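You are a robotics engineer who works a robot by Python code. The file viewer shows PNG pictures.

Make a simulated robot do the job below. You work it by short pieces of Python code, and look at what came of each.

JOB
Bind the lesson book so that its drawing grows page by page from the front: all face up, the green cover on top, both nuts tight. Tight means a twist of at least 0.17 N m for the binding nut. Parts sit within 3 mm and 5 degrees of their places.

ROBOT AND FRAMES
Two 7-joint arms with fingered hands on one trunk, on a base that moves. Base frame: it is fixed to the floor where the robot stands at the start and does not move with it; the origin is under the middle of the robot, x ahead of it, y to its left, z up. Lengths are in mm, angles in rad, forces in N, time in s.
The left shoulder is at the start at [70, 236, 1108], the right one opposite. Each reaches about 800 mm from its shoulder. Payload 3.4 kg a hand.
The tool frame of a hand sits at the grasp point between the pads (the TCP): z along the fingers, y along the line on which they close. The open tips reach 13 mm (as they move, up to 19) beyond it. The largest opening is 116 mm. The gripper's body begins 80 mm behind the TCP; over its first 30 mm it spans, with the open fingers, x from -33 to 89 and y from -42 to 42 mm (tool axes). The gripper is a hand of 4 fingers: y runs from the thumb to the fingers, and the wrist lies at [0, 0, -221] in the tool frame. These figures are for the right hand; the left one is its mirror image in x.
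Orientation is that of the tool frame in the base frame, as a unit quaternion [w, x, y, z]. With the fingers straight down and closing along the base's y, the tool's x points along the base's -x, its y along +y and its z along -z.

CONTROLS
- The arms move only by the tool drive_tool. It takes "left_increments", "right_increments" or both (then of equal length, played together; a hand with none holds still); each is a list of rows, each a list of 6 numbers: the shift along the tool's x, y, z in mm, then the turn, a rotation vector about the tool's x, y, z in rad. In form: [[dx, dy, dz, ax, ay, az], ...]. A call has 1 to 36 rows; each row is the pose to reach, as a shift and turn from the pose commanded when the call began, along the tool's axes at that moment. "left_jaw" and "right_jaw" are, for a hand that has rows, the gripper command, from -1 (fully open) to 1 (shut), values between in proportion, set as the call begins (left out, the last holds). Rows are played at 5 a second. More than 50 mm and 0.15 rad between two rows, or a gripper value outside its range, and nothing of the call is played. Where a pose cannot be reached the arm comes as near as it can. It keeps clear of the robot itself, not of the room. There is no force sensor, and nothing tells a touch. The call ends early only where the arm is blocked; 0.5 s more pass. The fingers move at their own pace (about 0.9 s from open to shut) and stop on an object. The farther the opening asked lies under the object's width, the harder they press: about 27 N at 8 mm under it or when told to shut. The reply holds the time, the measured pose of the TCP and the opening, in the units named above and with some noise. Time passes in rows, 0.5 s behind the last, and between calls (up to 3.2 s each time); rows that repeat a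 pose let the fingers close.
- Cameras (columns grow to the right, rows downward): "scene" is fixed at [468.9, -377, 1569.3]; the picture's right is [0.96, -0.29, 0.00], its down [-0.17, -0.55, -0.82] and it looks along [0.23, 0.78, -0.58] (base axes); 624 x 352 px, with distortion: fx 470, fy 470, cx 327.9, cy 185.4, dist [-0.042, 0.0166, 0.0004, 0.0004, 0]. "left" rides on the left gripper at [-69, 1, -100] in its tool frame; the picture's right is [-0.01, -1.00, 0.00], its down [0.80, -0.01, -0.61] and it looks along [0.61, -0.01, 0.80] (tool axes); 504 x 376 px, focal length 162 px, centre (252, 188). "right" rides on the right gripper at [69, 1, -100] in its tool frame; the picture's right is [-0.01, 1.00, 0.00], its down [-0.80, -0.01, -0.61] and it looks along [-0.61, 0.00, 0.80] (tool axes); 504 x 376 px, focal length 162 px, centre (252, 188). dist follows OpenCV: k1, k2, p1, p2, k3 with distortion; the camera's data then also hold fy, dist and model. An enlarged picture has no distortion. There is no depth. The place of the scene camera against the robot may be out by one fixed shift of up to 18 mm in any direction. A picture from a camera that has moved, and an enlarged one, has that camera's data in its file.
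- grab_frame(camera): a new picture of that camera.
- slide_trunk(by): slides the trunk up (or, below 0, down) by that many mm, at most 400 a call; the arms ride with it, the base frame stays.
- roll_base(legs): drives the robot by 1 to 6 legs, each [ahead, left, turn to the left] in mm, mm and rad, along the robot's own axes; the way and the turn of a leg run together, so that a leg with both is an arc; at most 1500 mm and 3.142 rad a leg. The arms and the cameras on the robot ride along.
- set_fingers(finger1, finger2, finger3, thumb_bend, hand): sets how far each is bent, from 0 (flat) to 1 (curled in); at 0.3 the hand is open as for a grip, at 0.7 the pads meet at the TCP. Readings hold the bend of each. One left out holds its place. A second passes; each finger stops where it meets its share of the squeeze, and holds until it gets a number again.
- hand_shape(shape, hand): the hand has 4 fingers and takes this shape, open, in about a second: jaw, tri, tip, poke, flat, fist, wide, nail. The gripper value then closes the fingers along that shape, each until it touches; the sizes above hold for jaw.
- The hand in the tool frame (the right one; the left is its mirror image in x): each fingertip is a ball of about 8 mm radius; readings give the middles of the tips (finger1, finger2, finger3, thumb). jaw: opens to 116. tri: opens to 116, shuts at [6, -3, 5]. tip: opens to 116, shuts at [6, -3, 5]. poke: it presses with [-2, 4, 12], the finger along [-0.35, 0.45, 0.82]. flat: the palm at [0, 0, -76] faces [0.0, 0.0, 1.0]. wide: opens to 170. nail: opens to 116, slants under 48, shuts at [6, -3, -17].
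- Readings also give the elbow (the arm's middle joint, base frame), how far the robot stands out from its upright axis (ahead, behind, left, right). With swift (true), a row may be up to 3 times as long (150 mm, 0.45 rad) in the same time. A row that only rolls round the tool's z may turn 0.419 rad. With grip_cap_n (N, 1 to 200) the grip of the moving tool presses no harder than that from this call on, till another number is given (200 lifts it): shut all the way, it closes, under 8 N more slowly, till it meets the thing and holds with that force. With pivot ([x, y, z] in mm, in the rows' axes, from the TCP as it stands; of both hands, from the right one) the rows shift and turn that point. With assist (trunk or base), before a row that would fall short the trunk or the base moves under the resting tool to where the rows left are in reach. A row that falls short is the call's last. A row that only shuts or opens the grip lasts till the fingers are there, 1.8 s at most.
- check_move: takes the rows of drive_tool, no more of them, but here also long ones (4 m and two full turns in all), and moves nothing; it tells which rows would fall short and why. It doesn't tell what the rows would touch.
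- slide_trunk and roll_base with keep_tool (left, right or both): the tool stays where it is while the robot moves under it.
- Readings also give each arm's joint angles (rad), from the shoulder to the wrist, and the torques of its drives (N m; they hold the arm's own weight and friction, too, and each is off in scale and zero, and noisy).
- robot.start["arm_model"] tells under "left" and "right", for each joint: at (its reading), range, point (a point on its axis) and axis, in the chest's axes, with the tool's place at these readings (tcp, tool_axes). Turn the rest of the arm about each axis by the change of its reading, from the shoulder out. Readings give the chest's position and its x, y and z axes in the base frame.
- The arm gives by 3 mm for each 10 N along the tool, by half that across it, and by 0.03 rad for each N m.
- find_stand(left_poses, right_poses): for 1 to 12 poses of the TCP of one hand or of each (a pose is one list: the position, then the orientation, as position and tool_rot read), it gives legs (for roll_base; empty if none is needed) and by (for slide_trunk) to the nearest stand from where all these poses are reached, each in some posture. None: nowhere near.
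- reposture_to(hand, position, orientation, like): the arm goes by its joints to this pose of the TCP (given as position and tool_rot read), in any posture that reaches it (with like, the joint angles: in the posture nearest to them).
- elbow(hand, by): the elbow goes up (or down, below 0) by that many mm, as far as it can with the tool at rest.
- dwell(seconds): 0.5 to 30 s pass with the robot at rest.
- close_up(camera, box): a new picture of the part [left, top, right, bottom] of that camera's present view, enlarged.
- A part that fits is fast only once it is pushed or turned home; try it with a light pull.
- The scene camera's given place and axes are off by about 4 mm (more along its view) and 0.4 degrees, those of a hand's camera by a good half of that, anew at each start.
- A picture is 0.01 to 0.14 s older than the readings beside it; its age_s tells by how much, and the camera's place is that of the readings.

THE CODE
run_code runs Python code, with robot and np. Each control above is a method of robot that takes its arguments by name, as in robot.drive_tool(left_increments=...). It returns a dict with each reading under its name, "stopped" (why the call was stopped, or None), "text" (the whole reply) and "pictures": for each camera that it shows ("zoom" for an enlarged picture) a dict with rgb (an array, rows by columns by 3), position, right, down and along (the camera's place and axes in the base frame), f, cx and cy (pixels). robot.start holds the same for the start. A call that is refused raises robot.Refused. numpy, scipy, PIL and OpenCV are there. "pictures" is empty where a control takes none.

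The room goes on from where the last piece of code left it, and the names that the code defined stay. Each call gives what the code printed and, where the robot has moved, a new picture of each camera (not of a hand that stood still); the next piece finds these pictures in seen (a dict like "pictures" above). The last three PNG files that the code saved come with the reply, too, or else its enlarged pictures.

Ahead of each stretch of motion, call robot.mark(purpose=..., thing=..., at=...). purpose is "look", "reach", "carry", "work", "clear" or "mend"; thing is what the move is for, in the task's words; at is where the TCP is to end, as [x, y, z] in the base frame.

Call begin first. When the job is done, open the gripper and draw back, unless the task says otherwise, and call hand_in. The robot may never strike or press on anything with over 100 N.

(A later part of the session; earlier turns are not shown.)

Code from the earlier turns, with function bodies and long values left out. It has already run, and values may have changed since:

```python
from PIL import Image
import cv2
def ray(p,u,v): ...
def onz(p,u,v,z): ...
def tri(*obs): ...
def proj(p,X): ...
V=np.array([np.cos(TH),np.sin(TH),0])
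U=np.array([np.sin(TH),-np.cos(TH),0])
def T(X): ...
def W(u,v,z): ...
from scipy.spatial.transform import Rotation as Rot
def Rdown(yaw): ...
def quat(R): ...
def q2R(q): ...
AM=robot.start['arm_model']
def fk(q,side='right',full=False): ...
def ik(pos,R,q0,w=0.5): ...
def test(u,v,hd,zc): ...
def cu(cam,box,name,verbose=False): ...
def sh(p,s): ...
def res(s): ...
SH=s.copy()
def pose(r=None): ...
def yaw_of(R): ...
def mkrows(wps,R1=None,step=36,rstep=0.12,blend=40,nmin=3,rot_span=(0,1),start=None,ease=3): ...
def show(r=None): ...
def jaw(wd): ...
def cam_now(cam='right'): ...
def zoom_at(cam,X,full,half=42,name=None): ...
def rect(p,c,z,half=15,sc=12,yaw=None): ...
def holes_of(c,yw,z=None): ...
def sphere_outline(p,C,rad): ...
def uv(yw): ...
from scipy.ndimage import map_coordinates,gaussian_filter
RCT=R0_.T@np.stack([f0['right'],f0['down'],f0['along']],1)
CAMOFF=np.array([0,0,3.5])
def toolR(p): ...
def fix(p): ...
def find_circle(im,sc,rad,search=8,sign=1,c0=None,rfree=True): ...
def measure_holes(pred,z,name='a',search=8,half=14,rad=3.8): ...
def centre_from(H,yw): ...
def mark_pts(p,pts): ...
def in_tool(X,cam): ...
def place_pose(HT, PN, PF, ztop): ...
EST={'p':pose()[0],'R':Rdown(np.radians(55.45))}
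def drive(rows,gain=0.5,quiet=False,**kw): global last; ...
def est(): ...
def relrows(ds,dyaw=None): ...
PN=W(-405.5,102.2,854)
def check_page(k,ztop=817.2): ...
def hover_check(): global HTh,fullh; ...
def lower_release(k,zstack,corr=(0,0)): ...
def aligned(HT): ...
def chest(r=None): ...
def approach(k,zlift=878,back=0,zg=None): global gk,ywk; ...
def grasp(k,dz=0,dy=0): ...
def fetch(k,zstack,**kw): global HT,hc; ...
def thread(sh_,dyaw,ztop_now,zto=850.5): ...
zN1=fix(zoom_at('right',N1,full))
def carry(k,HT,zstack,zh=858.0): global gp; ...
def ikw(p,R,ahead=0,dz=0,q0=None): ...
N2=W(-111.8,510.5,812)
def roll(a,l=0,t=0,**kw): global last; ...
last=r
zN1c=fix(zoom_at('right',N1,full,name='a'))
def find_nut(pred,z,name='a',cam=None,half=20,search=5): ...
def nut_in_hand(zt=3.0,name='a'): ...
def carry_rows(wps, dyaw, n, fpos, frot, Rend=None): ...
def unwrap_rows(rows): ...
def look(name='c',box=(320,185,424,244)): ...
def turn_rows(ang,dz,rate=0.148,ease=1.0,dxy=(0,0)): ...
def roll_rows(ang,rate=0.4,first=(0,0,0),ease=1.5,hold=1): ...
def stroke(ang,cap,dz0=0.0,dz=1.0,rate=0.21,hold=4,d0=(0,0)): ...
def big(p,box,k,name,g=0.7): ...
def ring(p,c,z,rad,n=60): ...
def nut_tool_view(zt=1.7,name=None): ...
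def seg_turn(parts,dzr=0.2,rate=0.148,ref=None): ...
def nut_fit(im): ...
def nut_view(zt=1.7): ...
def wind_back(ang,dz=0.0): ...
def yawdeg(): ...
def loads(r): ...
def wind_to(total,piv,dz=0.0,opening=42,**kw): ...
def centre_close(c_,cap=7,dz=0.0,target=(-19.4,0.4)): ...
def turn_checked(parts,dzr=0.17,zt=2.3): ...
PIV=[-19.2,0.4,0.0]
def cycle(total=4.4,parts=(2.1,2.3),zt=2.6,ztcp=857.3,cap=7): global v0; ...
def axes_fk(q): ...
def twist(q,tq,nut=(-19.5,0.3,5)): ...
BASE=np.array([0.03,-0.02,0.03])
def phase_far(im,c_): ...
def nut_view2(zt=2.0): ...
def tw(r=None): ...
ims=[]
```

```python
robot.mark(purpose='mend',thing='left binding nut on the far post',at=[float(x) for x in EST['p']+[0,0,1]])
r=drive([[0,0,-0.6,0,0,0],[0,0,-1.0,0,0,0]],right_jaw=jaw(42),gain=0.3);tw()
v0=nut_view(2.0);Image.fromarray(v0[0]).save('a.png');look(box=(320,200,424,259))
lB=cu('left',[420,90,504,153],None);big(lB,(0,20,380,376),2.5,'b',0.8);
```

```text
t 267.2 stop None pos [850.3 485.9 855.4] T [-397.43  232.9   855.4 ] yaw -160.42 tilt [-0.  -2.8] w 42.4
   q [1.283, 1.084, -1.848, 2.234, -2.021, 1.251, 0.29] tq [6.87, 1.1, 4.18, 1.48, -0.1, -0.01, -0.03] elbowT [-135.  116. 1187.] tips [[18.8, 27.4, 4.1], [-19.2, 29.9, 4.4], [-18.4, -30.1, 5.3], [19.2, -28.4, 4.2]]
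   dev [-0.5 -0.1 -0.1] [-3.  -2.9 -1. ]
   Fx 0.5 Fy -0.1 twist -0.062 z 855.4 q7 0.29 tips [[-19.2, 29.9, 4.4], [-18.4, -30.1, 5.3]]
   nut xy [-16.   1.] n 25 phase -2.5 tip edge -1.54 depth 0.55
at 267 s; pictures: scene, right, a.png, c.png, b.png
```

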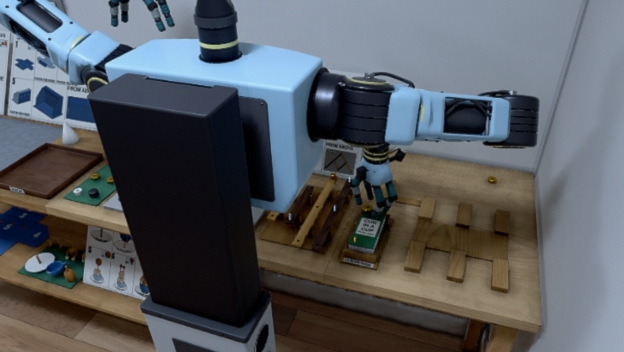

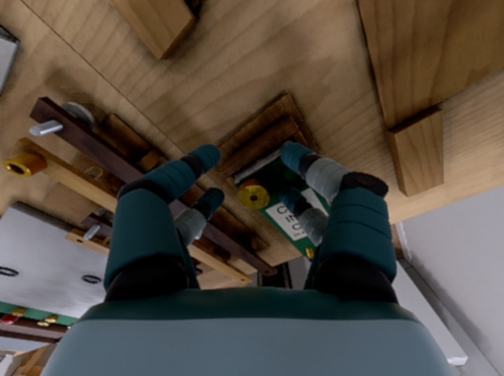

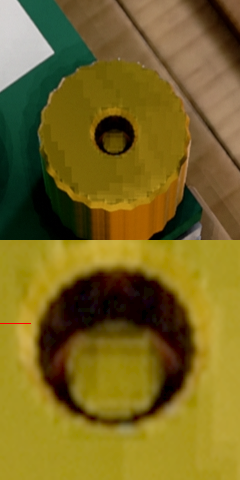

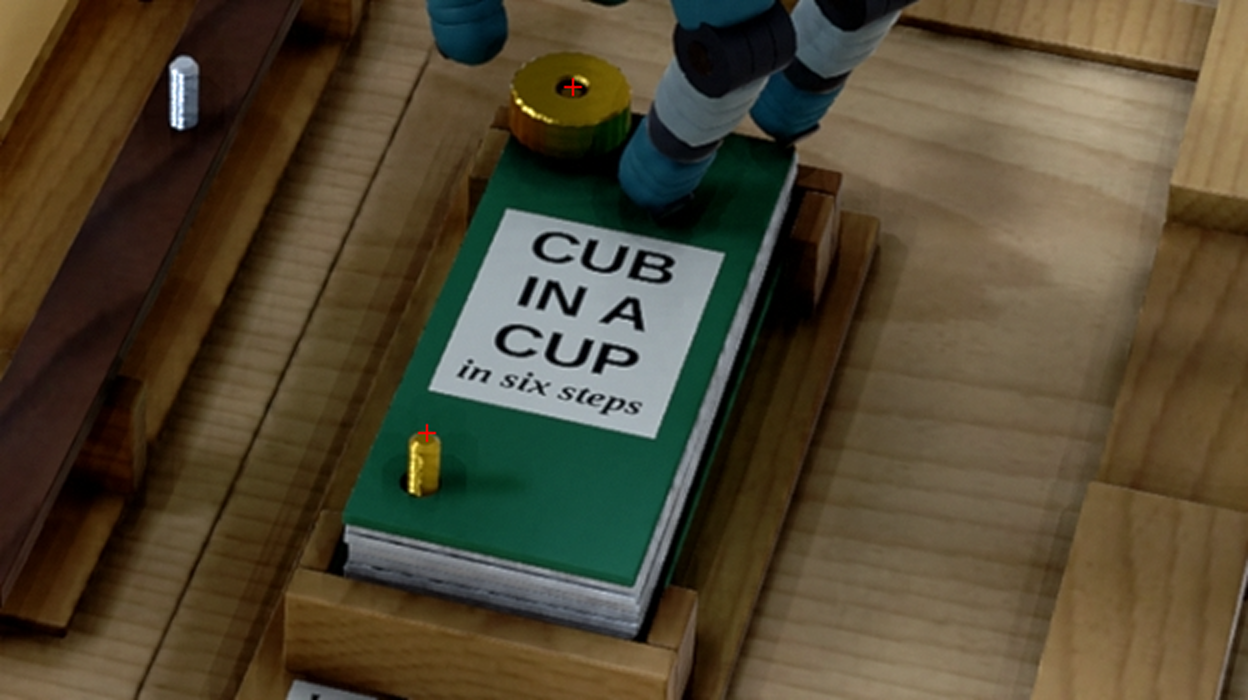

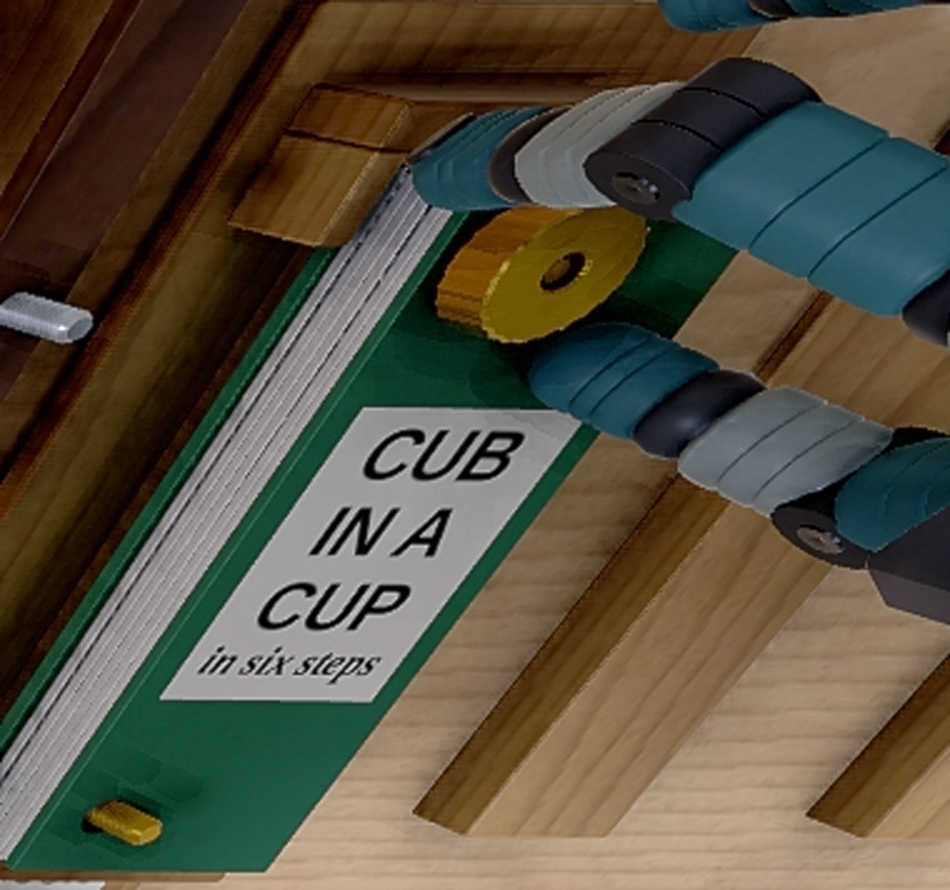

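```python
def nut_fit(im):
    # centre from the dark bore (robust to the chamfer's highlights)
    g=im.astype(float).mean(2);g=gaussian_filter(g,1.5)
    hsv=cv2.cvtColor(im,cv2.COLOR_RGB2LAB).astype(float)
    yel=(hsv[...,2]>158)&(hsv[...,1]<142)
    sc_,x,y,r_=find_circle(im,12,3.2,8,sign=1,rfree=False)
    y=y-0.45*12   # the bore's edge lies under the chamfer, seen at 40 degrees
    return np.array([-19.2-(239.5-y)/12,0.3+(239.5-x)/12]),0,0,0
robot.mark(purpose='work',thing='left binding nut on the far post',at=[float(x) for x in EST['p']])
rows=[[1.5*x,0.6*x,0,0,0,-0.83*x] for x in np.cumsum([.1,.17,.17,.17,.17,.14,.08])]
r=drive(rows,pivot=[-16.7,1.0,0],gain=0.3);tw()
im,c_,ph=nut_view2(2.0)
x=239.5-(c_[1]-0.3)*12;y=239.5+(c_[0]+19.2)*12
im2=im.copy();cv2.circle(im2,(int(x*16),int(y*16)),int(12.4*12*16),(255,0,0),1,cv2.LINE_AA,4);Image.fromarray(im2).save('a.png')
```

```text
t 269.2 stop None pos [843.9 493.7 854.5] T [-407.14  235.63  854.5 ] yaw -112.75 tilt [ 2.3 -5.2] w 42.3
   q [1.339, 1.023, -1.909, 2.211, -2.007, 1.23, -0.499] tq [7.85, 0.33, 4.46, 1.53, -0.03, -0.07, -0.01] elbowT [-146.  131. 1188.] tips [[18.1, 28.7, 4.4], [-18.6, 28.4, 4.7], [-19.4, -29.0, 5.2], [19.2, -28.4, 4.2]]
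   dev [ 1.9 -0.1 -1. ] [-5.8 -3.   1.2]
   Fx 0.3 Fy -0.1 twist -0.042 z 854.5 q7 -0.499 tips [[-18.6, 28.4, 4.7], [-19.4, -29.0, 5.2]]
   nut xy [-17.8  -1.5] phase (np.float64(5.6), np.float64(0.081))
at 269 s; pictures: scene, right, a.png
```

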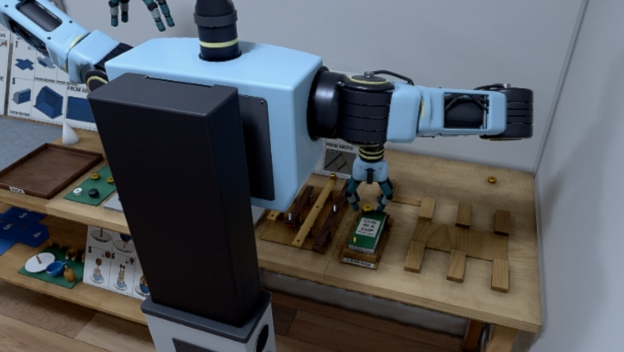

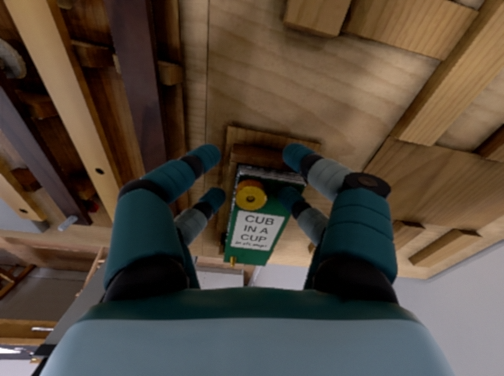

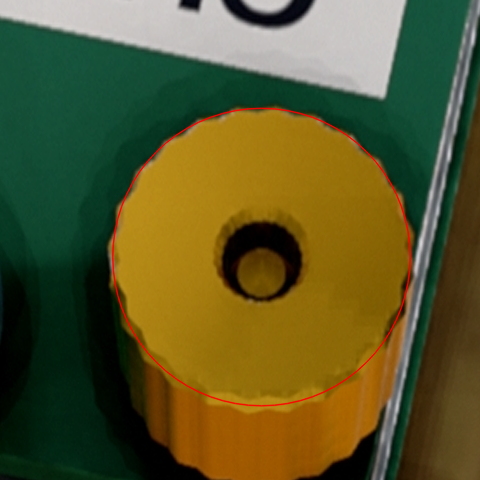

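```python
def tighten(c_,steps=3,target=(-18.4,0.2),dz=0.0,cap=200,step=0.148):
    dx,dy=c_[0]-target[0],c_[1]-target[1]
    if max(abs(dx),abs(dy),abs(dz))>0.5: drive([[dx,dy,dz,0,0,0]],gain=0.3,quiet=True)
    drive([[0,0,0,0,0,0]],right_jaw=1,grip_cap_n=cap,gain=0.0,quiet=True);w=tw()
    im,c1,ph0=nut_view2(1.0);ims=[im];q0=last['right_joint angles'][6];y0=yaw_of(pose()[1]);tot=0;log=[]
    for i in range(steps):
        if abs(w[0])>7: print('side load');break
        sx=float(np.clip(0.35*w[0],-1.5,1.5)) if abs(w[0])>1.5 else 0.0
        drive([[sx,0,0.6 if i<2 else 0,0,0,step]],pivot=[-19.0,0.3,0],gain=0.0,quiet=True);w=tw()
        im,c1,ph=nut_view2(1.0);ims.append(im)
        slip=(ph0-ph+3.5)%15-3.5;ph0=ph;tot+=np.degrees(step)-slip
        print('   step',i,'slip %.1f of %.1f deg; nut turned %.1f in all'%(slip,np.degrees(step),tot));log.append((slip,w[2]))
        if slip>0.75*np.degrees(step) and w[2]>0.2: break
    Image.fromarray(np.hstack([i[::1,::1] for i in ims[-4:]])).resize((360*len(ims[-4:]),360)).save('a.png');look(box=(320,200,424,259));return log
log=tighten(c_,steps=3)
```

```text
Fx -0.8 Fy -0.2 twist 0.036 z 855.6 q7 -0.496 tips [[-18.8, 17.1, 4.3], [-19.5, -16.2, 3.3]]
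   nut xy [-18.4  -0.1] phase (np.float64(6.2), np.float64(0.068))
   Fx -3.7 Fy 0.7 twist 0.173 z 854.8 q7 -0.365 tips [[-18.8, 17.1, 4.3], [-18.8, -15.9, 4.5]]
   nut xy [-20.2  -0.2] phase (np.float64(-1.9), np.float64(0.081))
   step 0 slip 8.1 of 8.5 deg; nut turned 0.4 in all
   Fx -8.0 Fy 1.6 twist 0.269 z 856.0 q7 -0.23 tips [[-18.6, 15.0, 2.8], [-18.9, -13.9, 4.3]]
   nut xy [-21.2  -0.3] phase (np.float64(7.0), np.float64(0.08))
   step 1 slip 6.1 of 8.5 deg; nut turned 2.8 in all
side load
at 273 s; pictures: scene, right, a.png, c.png
```

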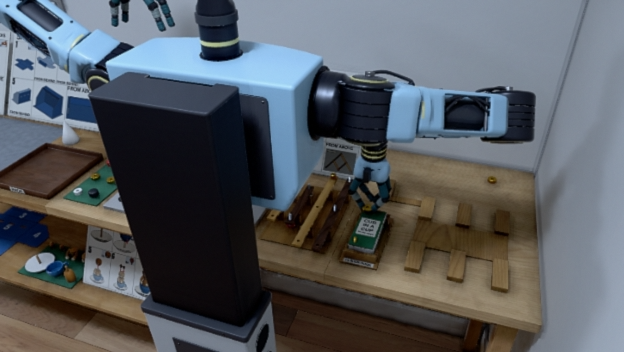

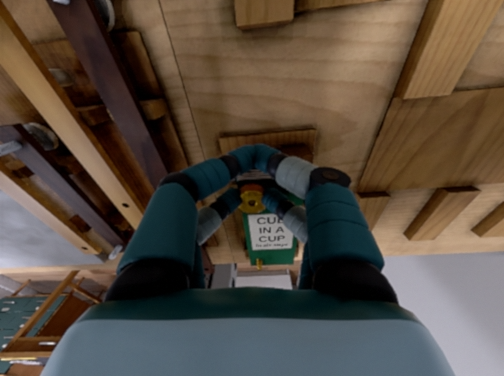

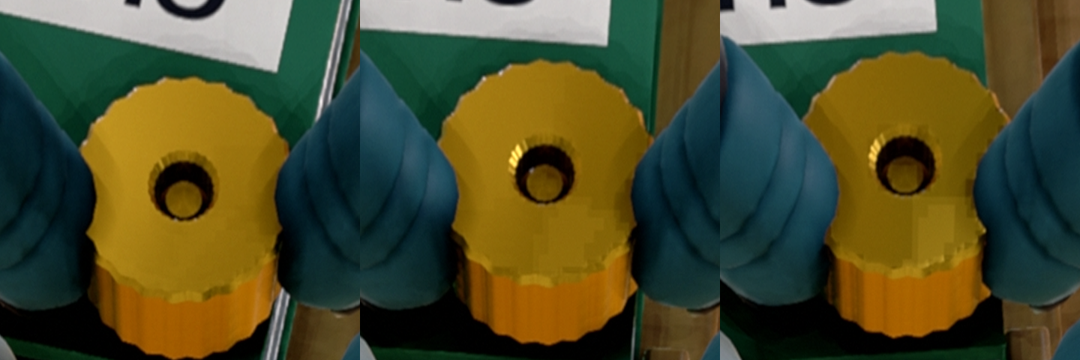

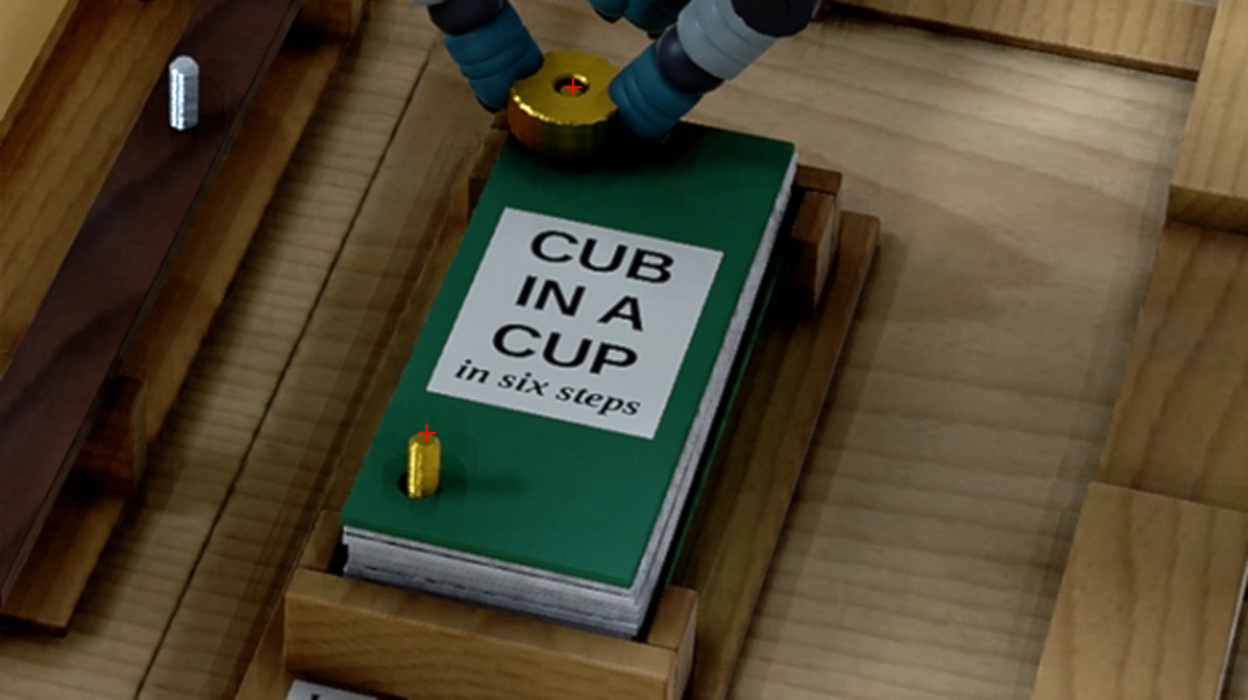

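```python
ws=[]
for i in range(4):
    last=robot.dwell(seconds=0.5);ws.append(tw())
print(np.mean(ws,0));im,c1,ph=nut_view2(1.0);Image.fromarray(im).save('a.png')
```

```text
Fx -8.6 Fy 1.3 twist 0.203 z 856.1 q7 -0.23 tips [[-18.6, 15.0, 2.8], [-18.9, -13.9, 4.3]]
   Fx -8.8 Fy 1.2 twist 0.201 z 856.2 q7 -0.23 tips [[-18.6, 15.0, 2.8], [-18.9, -13.9, 4.3]]
   Fx -8.5 Fy 1.1 twist 0.170 z 856.2 q7 -0.23 tips [[-18.6, 15.0, 2.8], [-18.9, -13.9, 4.3]]
   Fx -8.8 Fy 1.3 twist 0.174 z 856.2 q7 -0.23 tips [[-18.6, 15.0, 2.8], [-18.9, -13.9, 4.3]]
[-8.67  1.25  0.19]
   nut xy [-21.1  -0.3] phase (np.float64(6.9), np.float64(0.074))
at 275 s; pictures: scene, a.png
```

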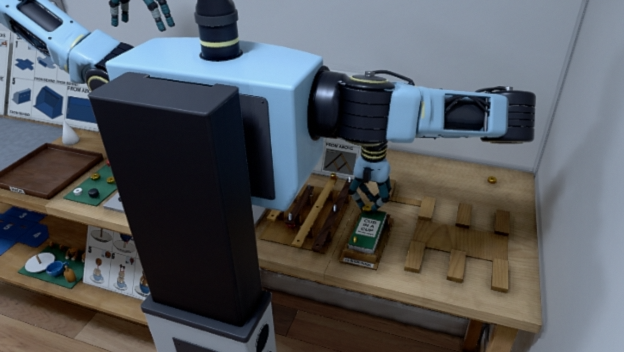

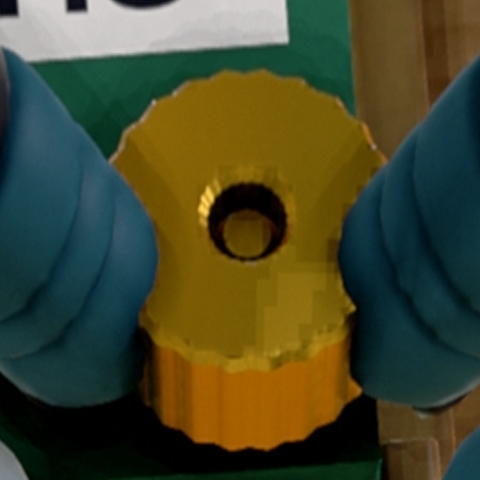

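```python
BASE=np.array([0.03,-0.02,0.045])
ims=[im];ph0=ph
for i in range(2):
    drive([[-0.8,0,0.5,0,0,0.148]],pivot=[-21.0,0.0,0],gain=0.0,quiet=True);w=tw()
    im,c1,ph=nut_view2(2.0);ims.append(im);slip=(ph0-ph+3.5)%15-3.5;ph0=ph
    print('   slip %.1f of 8.5'%slip)
    if abs(w[0])>12 or c1[0]<-23.5: break
Image.fromarray(np.hstack(ims)).save('a.png');look(box=(320,200,424,259));
```

```text
Fx -10.4 Fy 1.1 twist 0.243 z 854.2 q7 -0.093 tips [[-18.6, 15.0, 2.8], [-18.9, -13.9, 4.3]]
   nut xy [-22.   -0.4] phase (np.float64(5.9), np.float64(0.082))
   slip 1.0 of 8.5
   Fx -7.7 Fy 2.6 twist 0.123 z 854.2 q7 0.052 tips [[-18.9, 14.7, 5.0], [-19.4, -15.2, 3.9]]
   nut xy [-19.6  -0.7] phase (np.float64(2.0), np.float64(0.079))
   slip 3.9 of 8.5
at 277 s; pictures: scene, right, a.png, c.png
```

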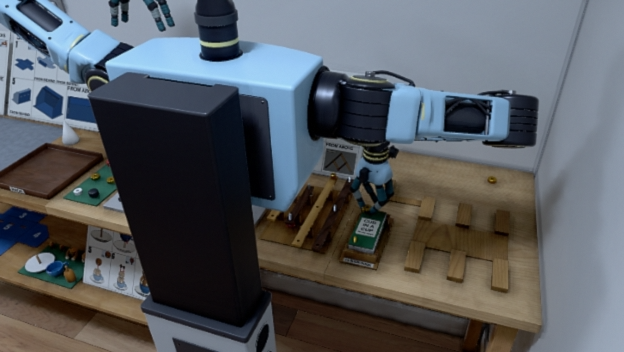

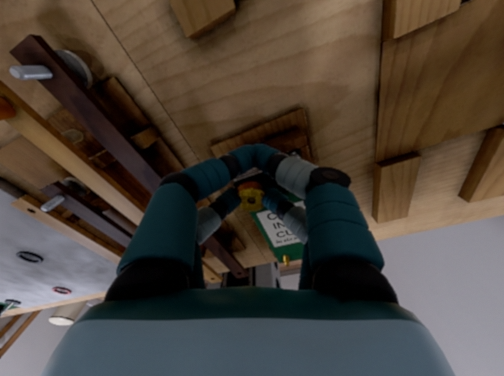

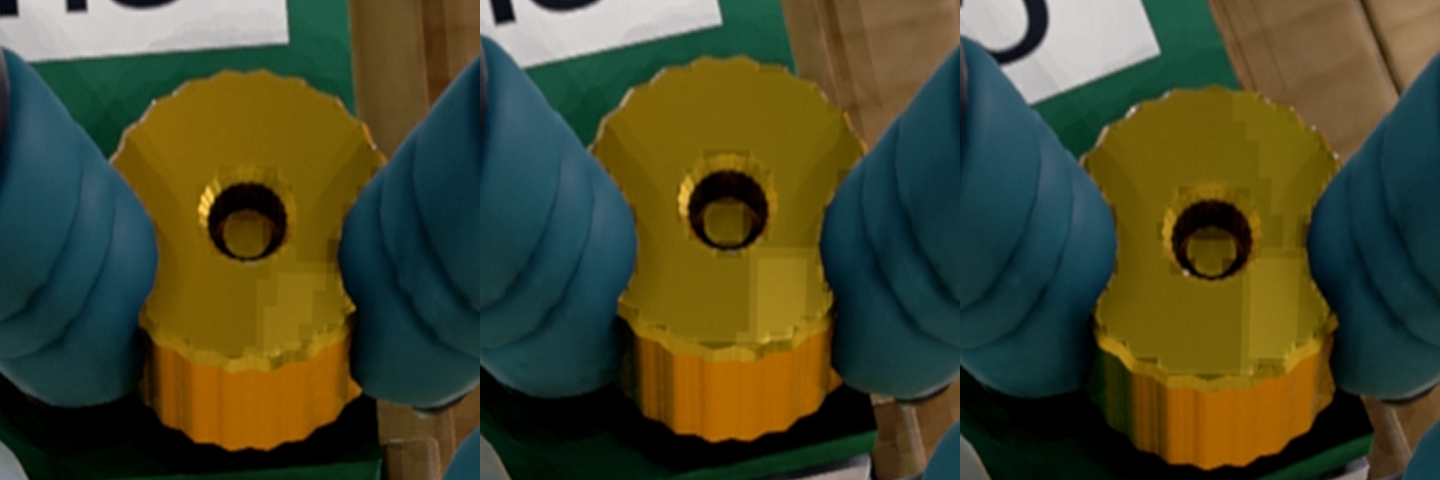

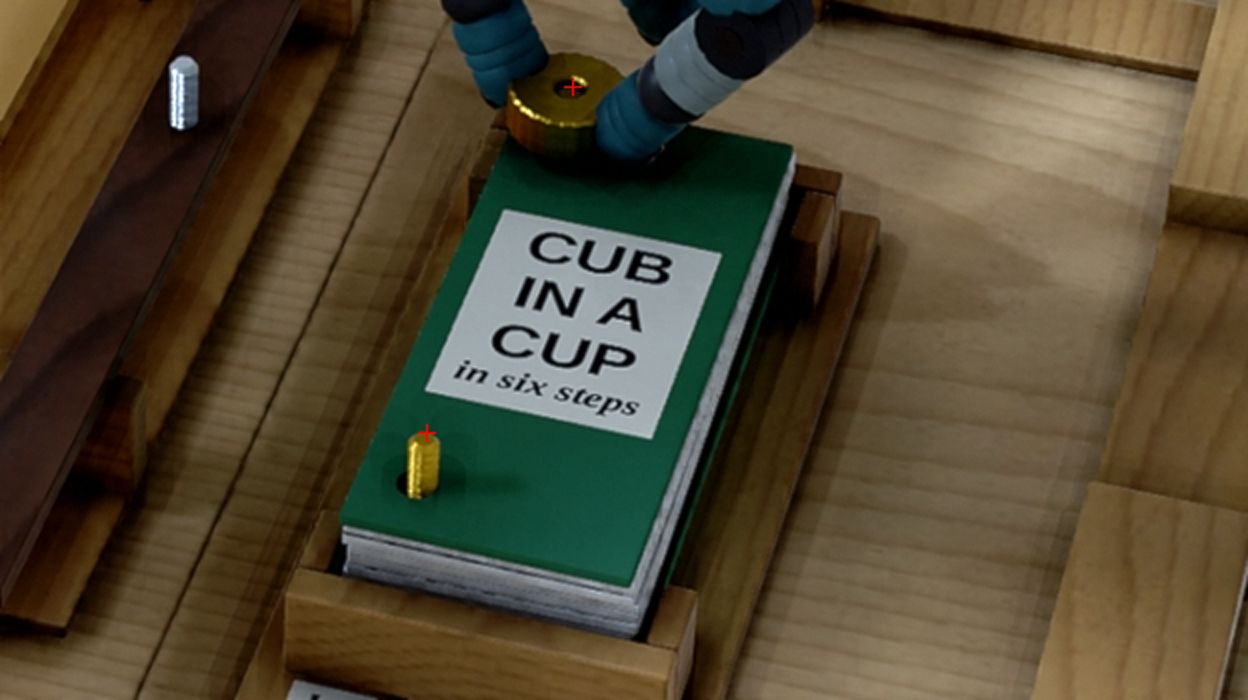

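```python
print('table back edge',T(onz(zN1c,250,321,801)),T(onz(zN1,300,350,801)))
p,R=est()
robot.mark(purpose='clear',thing='left binding nut on the far post',at=[float(x) for x in p+[0,0,45]])
rows=[[2,0,-1,0,0,0]]+[[2,0,-z,0,0,0] for z in (3,12,27,40,46)]
r=drive(rows,right_jaw=jaw(44),gain=0.7)
robot.mark(purpose='reach',thing='right binding nut',at=[float(x) for x in N2])
v0=look('b',box=(320,200,424,259))
roll(95)
full=fix(cam_now())
cp,cR=chest();q=np.array(last['right_joint angles'])
for yw_ in (290,300):
    Rn=Rdown(np.radians(yw_));g=N2-Rn@np.array([-19,0,2.3]);print(yw_,T(g),ikw(g,Rn,q0=[1.25,.9,-1.7,.85,-1.44,1.12,-2.7]))
```

```text
table back edge [-440.24  593.81  801.  ] [-455.41  593.98  801.  ]
t 278.6 stop None pos [849.6 486.6 899.7] T [-398.4   233.07  899.7 ] yaw -146.65 tilt [-1.2 -1.6] w 43.4
   q [1.381, 1.122, -1.806, 2.311, -1.913, 1.332, 0.045] tq [7.31, 0.84, 4.71, 1.71, 0.08, 0.06, 0.07] elbowT [-128.  110. 1204.] tips [[18.7, 29.4, 3.8], [-19.0, 29.9, 5.1], [-18.8, -30.7, 4.2], [19.3, -30.6, 5.6]]
   dev [-0.2 -0.9  0.5] [ 0.6 -1.5  1.2]
t 280.3 stop None pos [906.3 566.9 897.6] T [-397.84  331.37  897.6 ] yaw -146.65 tilt [ 0.6 -5.6] w 43.4
   q [1.381, 1.121, -1.806, 2.307, -1.911, 1.332, 0.044] tq [7.23, 0.95, 4.35, 1.61, -0.06, 0.06, 0.06] elbowT [-129.  206. 1201.] tips [[18.7, 29.4, 3.8], [-19.0, 29.9, 5.1], [-18.8, -30.7, 4.2], [19.3, -30.6, 5.6]]
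[550.8, 409.0, 0.961] [-601.76    2.69 1237.7 ]
290 [-127.34  521.43  814.3 ] (array([ 1.23,  0.89, -1.72,  0.86, -1.46,  1.11, -2.57]), np.float64(0.0), 'elbow', array([-168.,  250., 1168.]), 'wrist', array([-127.,  521., 1036.]))
300 [-129.01  518.56  814.3 ] (array([ 1.23,  0.91, -1.72,  0.89, -1.47,  1.11, -2.73]), np.float64(0.0), 'elbow', array([-165.,  247., 1169.]), 'wrist', array([-129.,  519., 1036.]))
at 280 s; pictures: scene, right, left, b.png
```

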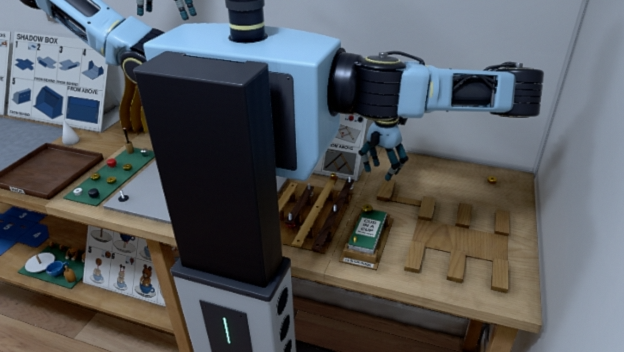

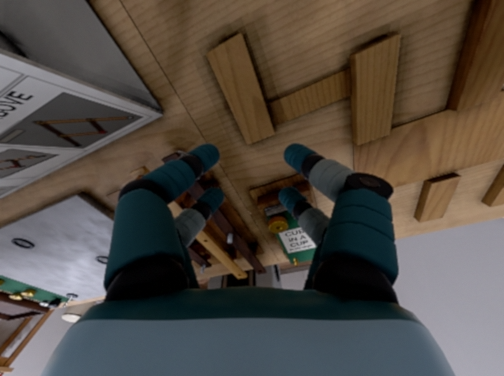

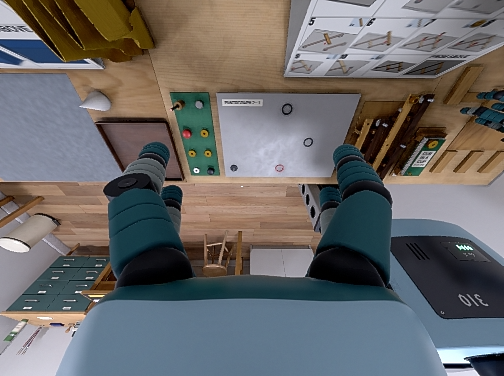

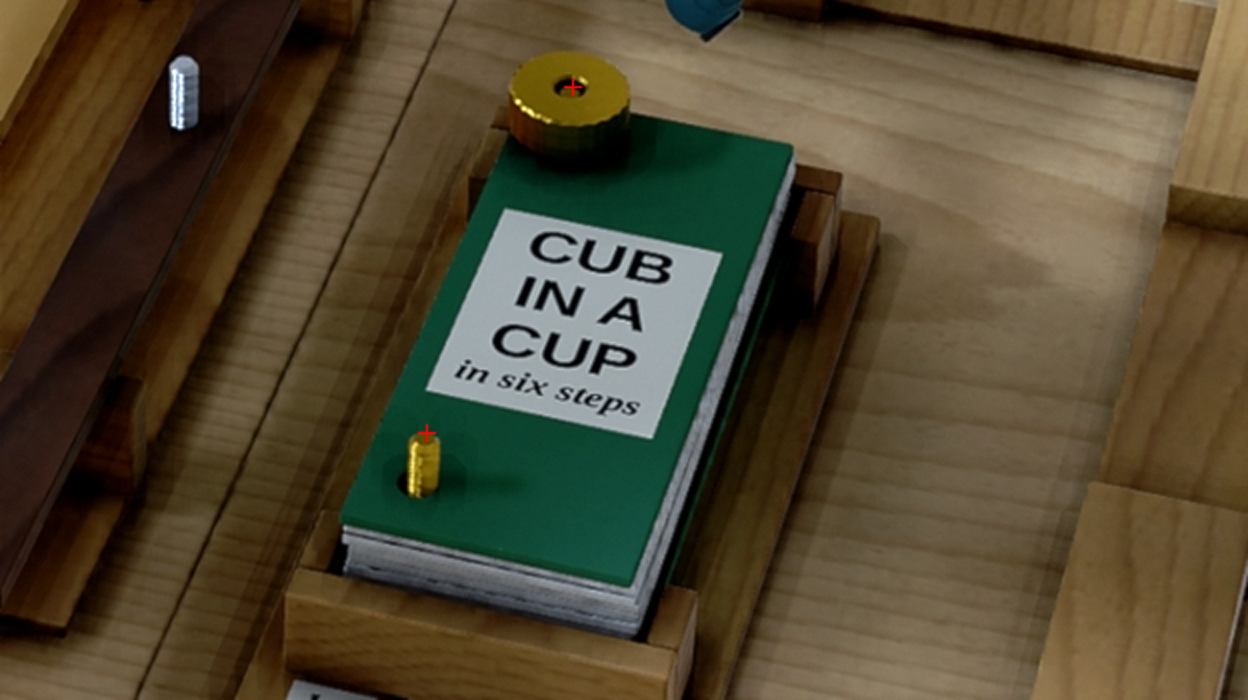

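```python
Rn=Rdown(np.radians(302));g=W(-111.8,510.0,812)-Rn@np.array([-19,0,3.5])
p,R=est();t0=T(p)
rows=mkrows([np.r_[g[:2],885]-12*V,g],Rn,step=32,rstep=0.14,blend=50,start=est(),rot_span=(0,0.75),ease=3)
pts=np.array([[x,y,z] for x in(-30,30) for y,z in((-58,-55),(58,-55),(42,-123),(-42,-123))]+[[89,15,-100],[89,-15,-100]])
mv=[];ms=[]
for r_ in rows:
    pw=p+R@np.array(r_[:3]);Rw=R@Rot.from_rotvec(r_[3:]).as_matrix();X=np.array([T(pw+Rw@a) for a in pts])
    mv.append(X[:,1].max());ms.append(np.maximum(X[:,0]+479,(390+(X[:,2]-803)*0.59-X[:,1])*0.86).min())
print(len(rows),np.round(mv),min(ms));txt=robot.check_move(right_increments=rows)['text'];print(txt)
if txt.startswith('every') and max(mv)<586 and min(ms)>15:
    robot.mark(purpose='reach',thing='right binding nut',at=[float(x) for x in g])
    r=drive(rows)
    im,c_,ph=nut_view2(3.0)
    x=239.5-(c_[1]-0.3)*12;y=239.5+(c_[0]+19.2)*12
    im2=im.copy();cv2.circle(im2,(int(x*16),int(y*16)),int(12.5*12*16),(255,0,0),1,cv2.LINE_AA,4);Image.fromarray(im2).save('a.png')
```

```text
18 [424. 433. 445. 457. 472. 485. 496. 506. 514. 521. 526. 540. 553. 566.
 575. 579. 582. 583.] 72.72077832302263
every row is in reach
right fingertips at the last pose, as now bent (base frame): [[1247.0, 597.0, 813.0], [1267.0, 565.0, 812.0], [1216.0, 533.0, 813.0], [1196.0, 566.0, 812.0]]
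t 284.4 stop None pos [1233.6  565.   817.2] T [-128.32  517.08  817.2 ] yaw -58.05 tilt [ 4.4 -3.6] w 43.4
   q [1.236, 0.922, -1.73, 0.913, -1.471, 1.112, -2.758] tq [10.96, 2.12, 3.78, -0.67, -0.02, -0.1, 0.03] elbowT [-167.  243. 1171.] tips [[18.7, 29.4, 3.8], [-19.0, 29.9, 5.1], [-19.0, -29.7, 4.1], [19.3, -30.6, 5.6]]
   dev [ 1.  -0.4  1.7] [-5.4 -1.6 -0.9]
   nut xy [-16.4   0.9] phase (np.float64(1.2), np.float64(0.077))
at 284 s; pictures: scene, right, a.png
```

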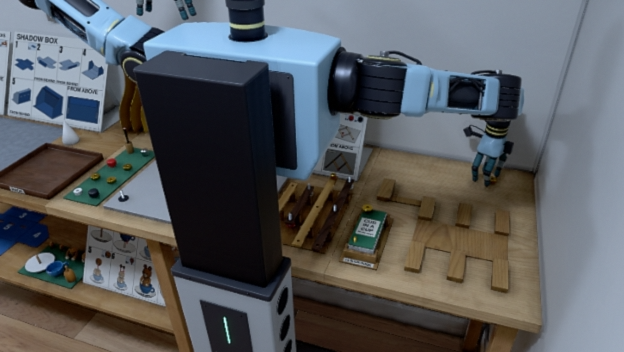

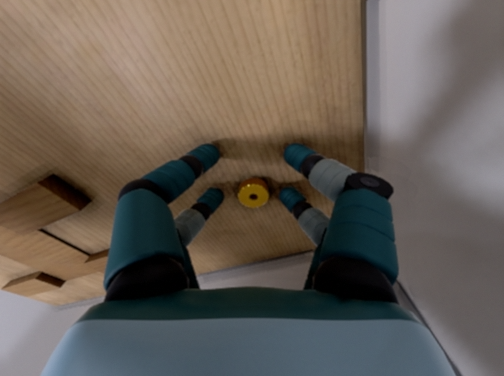

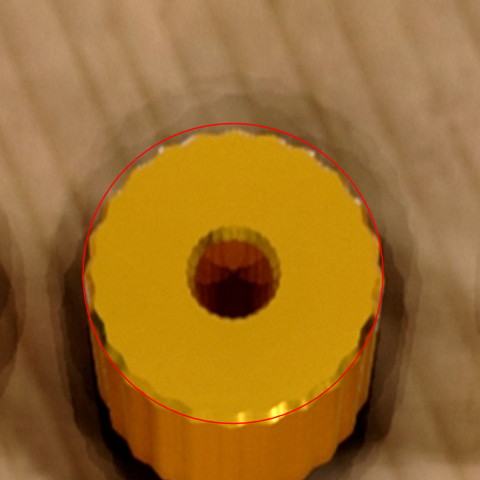

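```python
r=drive([[1.5,0.4,1.6,0,0,0],[2.1,0.5,2.4,0,0,0]],gain=0.3)
im0,c_,ph=nut_view2(2.0)
if abs(c_[0]+19)<1.6:
    r=drive([[0,0,0,0,0,0]],right_jaw=1,grip_cap_n=7,gain=0.3)
im1,c_,ph=nut_view2(2.0);Image.fromarray(np.hstack([im0,im1])).save('a.png')
```

```text
t 285.3 stop None pos [1231.8  567.4  813.9] T [-131.17  518.02  813.9 ] yaw -58.05 tilt [ 6.4 -3.4] w 43.4
   q [1.23, 0.915, -1.728, 0.908, -1.473, 1.107, -2.756] tq [11.68, 3.03, 3.91, -0.61, -0.04, 0.04, 0.1] elbowT [-162.  243. 1168.] tips [[18.7, 29.4, 3.8], [-19.0, 29.9, 5.1], [-19.0, -29.7, 4.1], [19.3, -30.6, 5.6]]
   dev [-0.6 -0.5 -0. ] [-5.1 -2.9 -0.7]
   nut xy [-19.5   0.6] phase (np.float64(1.1), np.float64(0.077))
t 288.2 stop None pos [1231.8  567.4  814.1] T [-131.17  518.02  814.1 ] yaw -58.05 tilt [ 4.2 -1.6] w 3.2
   q [1.23, 0.915, -1.73, 0.908, -1.473, 1.107, -2.756] tq [10.86, 2.31, 4.01, -0.44, 0.03, -0.09, 0.05] elbowT [-162.  243. 1168.] tips [[18.7, 7.1, 4.7], [-18.7, 18.4, 3.8], [-18.9, -18.3, 3.9], [18.7, -4.2, 5.3]]
   dev [-0.4 -0.4  0.2] [-1.6 -1.7 -0.6]
   nut xy [-19.3  -0.4] phase (np.float64(0.4), np.float64(0.066))
at 288 s; pictures: scene, right, a.png
```

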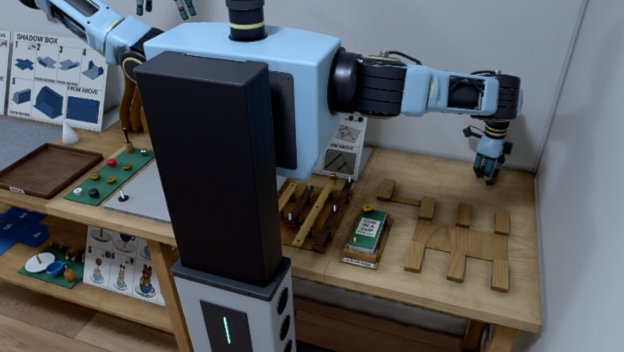

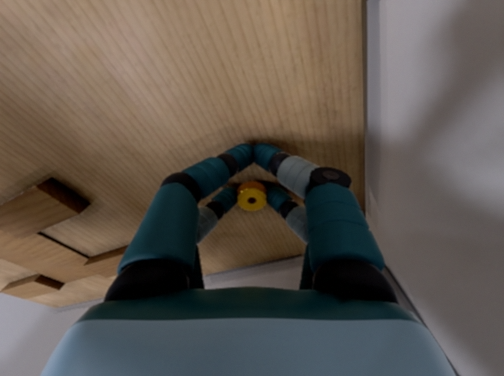

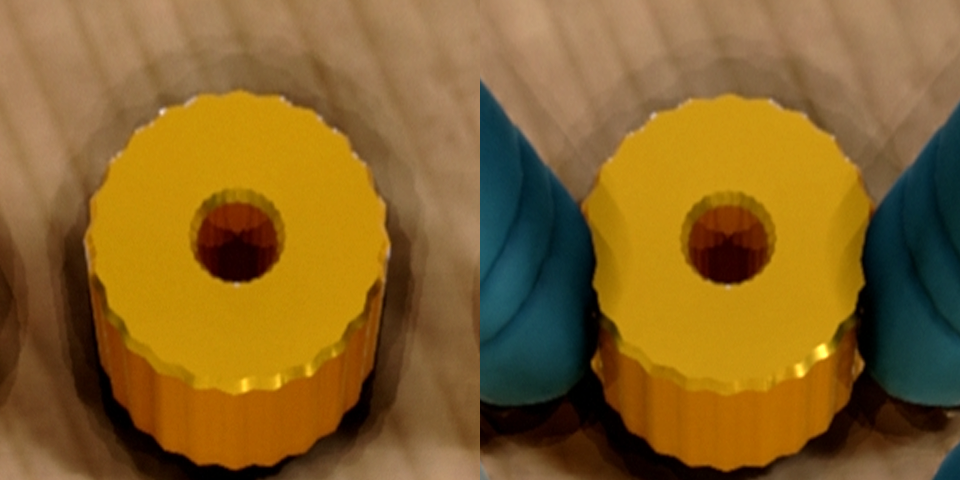

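```python
robot.mark(purpose='carry',thing='right binding nut',at=[float(x) for x in PN+[0,0,6]])
r=drive(relrows([(0,0,4),(0,-1,12),(-3,-4,24),(-10,-9,40),(-20,-14,56),(-29,-18,68),(-35,-20,75)]))
im1,c_,ph=nut_view2(2.0)
if abs(c_[0]+19.3)<2.5 and abs(last['right_fingertips'][1][1]-18)<2.5:
    roll(-290,36)
    im2,c_,ph=nut_view2(2.0);Image.fromarray(np.hstack([im1,im2])).save('a.png')
    cp,cR=chest();q=np.array(last['right_joint angles'])
    for yw_,q7 in ((360,-2.7),(368,-2.8),(55,2.5),(35,2.8)):
        Rn=Rdown(np.radians(yw_));g=np.r_[PN[:2],860]-Rn@np.array([-19,0,2.3]);print(yw_,T(g),ikw(g,Rn,q0=[1.45,1.0,-1.95,2.0,-1.9,1.15,q7]))
```

```text
t 290.1 stop None pos [1191.2  570.   889.2] T [-165.96  496.92  889.2 ] yaw -58.0 tilt [ 4.2 -1.6] w 2.9
   q [1.422, 1.117, -1.766, 1.337, -1.564, 1.234, -2.515] tq [9.49, 0.83, 6.03, -0.1, 0.04, 0.05, -0.01] elbowT [-129.  210. 1210.] tips [[18.7, 7.1, 4.7], [-18.7, 18.4, 3.8], [-18.9, -18.3, 3.9], [19.3, -3.8, 4.0]]
   dev [-0.1 -1.4  0.2] [-1.3 -1.4  0.5]
   nut xy [-19.4  -0.2] phase (np.float64(0.0), np.float64(0.076))
t 292.9 stop None pos [997.8 361.8 887.7] T [-205.45  215.51  887.7 ] yaw -57.64 tilt [0. 0.] w 2.9
   q [1.421, 1.119, -1.765, 1.337, -1.56, 1.232, -2.519] tq [10.57, 1.39, 5.2, -0.47, -0.02, -0.06, 0.08] elbowT [-168.  -75. 1210.] tips [[18.7, 7.1, 4.7], [-18.7, 18.4, 3.8], [-18.9, -18.3, 3.9], [19.3, -3.8, 4.0]]
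[355.9, 194.8, 0.973] [-637.68 -286.47 1238.  ]
   nut xy [-19.4  -0.2] phase (np.float64(0.6), np.float64(0.084))
360 [-421.08   91.33  862.3 ] (array([ 1.45,  1.02, -1.95,  2.06, -1.88,  1.18, -2.63]), np.float64(0.0), 'elbow', array([-182.,  -53., 1206.]), 'wrist', array([-421.,   91., 1084.]))
368 [-419.42   89.27  862.3 ] (array([ 1.45,  1.03, -1.96,  2.07, -1.88,  1.18, -2.76]), np.float64(0.0), 'elbow', array([-181.,  -55., 1207.]), 'wrist', array([-419.,   89., 1084.]))
55 [-405.53   83.2   862.3 ] (array([ 1.44,  1.08, -1.96,  2.1 , -1.89,  1.18,  2.67]), np.float64(0.0), 'elbow', array([-172.,  -68., 1207.]), 'wrist', array([-405.,   83., 1084.]))
35 [-412.03   84.36  862.3 ] (array([ 0.96,  1.09, -1.41,  2.09, -2.01,  1.38,  2.95]), np.float64(0.0), 'elbow', array([-172.,  -90., 1153.]), 'wrist', array([-412.,   84., 1084.]))
at 293 s; pictures: scene, right, left, a.png
```

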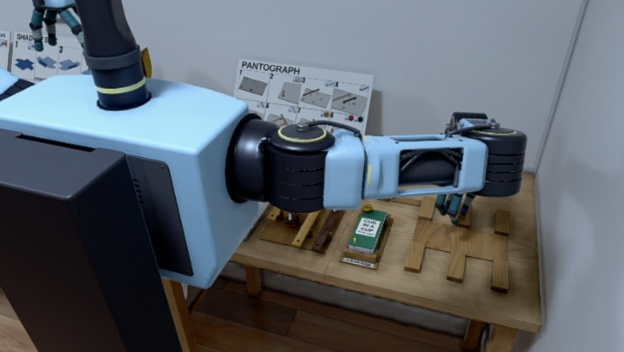

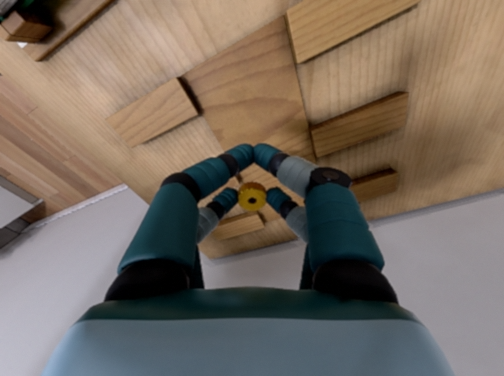

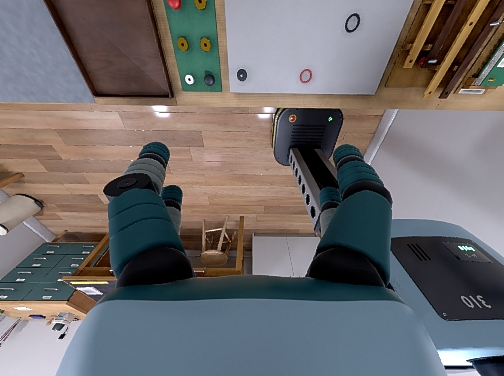

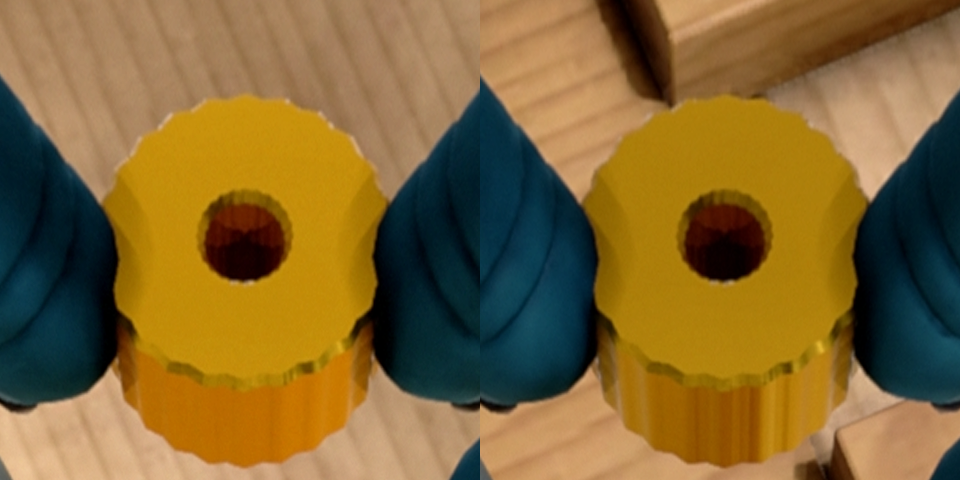

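```python
NT=np.array([-19.2,-0.2,1.8])
Rn=Rdown(np.radians(367));PNe=PN-0.6*U-0.3*V
g=np.r_[PNe[:2],890.0]-Rn@NT
rows=mkrows([g],Rn,step=30,rstep=0.14,start=est(),ease=3)
print(robot.check_move(right_increments=rows)['text'])
r=drive(rows)
def hover_nut(P):
    full=fix(cam_now());R=toolR(full);tcp=full['position']-R@(np.array([69.2,0.6,-100.2])+CAMOFF)
    im,c_,ph=nut_view2(1.8);X=tcp+R@np.array([c_[0],c_[1],1.8]);print('nut T',T(X),'P T',T(P))
    zp=fix(zoom_at('right',P,full));im2,back=rect(zp,X,853.5,half=10,sc=24)
    im2=np.ascontiguousarray(np.clip(255*(im2/255.)**0.6,0,255).astype(np.uint8))
    for r_ in (3.0,2.0): cv2.circle(im2,(240,240),int(r_*24),(255,0,0),1)
    Image.fromarray(np.hstack([im,im2])).save('a.png')
    s1=sh(cu('scene',[310,200,414,259],None),SH)
    Image.fromarray(cv2.resize(mark_pts(s1,[P,X]),None,fx=2,fy=2,interpolation=cv2.INTER_CUBIC)).save('c.png');return X
X=hover_nut(PN)
```

```text
every row is in reach
right fingertips at the last pose, as now bent (base frame): [[728.0, 383.0, 889.0], [765.0, 399.0, 890.0], [769.0, 363.0, 890.0], [730.0, 372.0, 890.0]]
t 296.0 stop None pos [748.3 378.7 892.7] T [-419.75   86.62  892.7 ] yaw 7.22 tilt [-2.5  3.1] w 2.9
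   q [1.424, 1.093, -1.836, 2.149, -1.854, 1.276, -2.768] tq [7.1, -0.33, 5.22, 0.99, 0.01, -0.07, 0.1] elbowT [-172.  -70. 1211.] tips [[18.7, 7.1, 4.7], [-18.7, 18.4, 3.8], [-19.0, -17.4, 4.3], [19.3, -3.8, 4.0]]
   dev [ 0.8 -2.6  0.9] [4.  0.2 3.9]
   nut xy [-19.1  -0.1] phase (np.float64(0.3), np.float64(0.081))
nut T [-406.78   98.99  891.44] P T [-405.5  102.2  854. ]
at 296 s; pictures: scene, right, a.png, c.png
```

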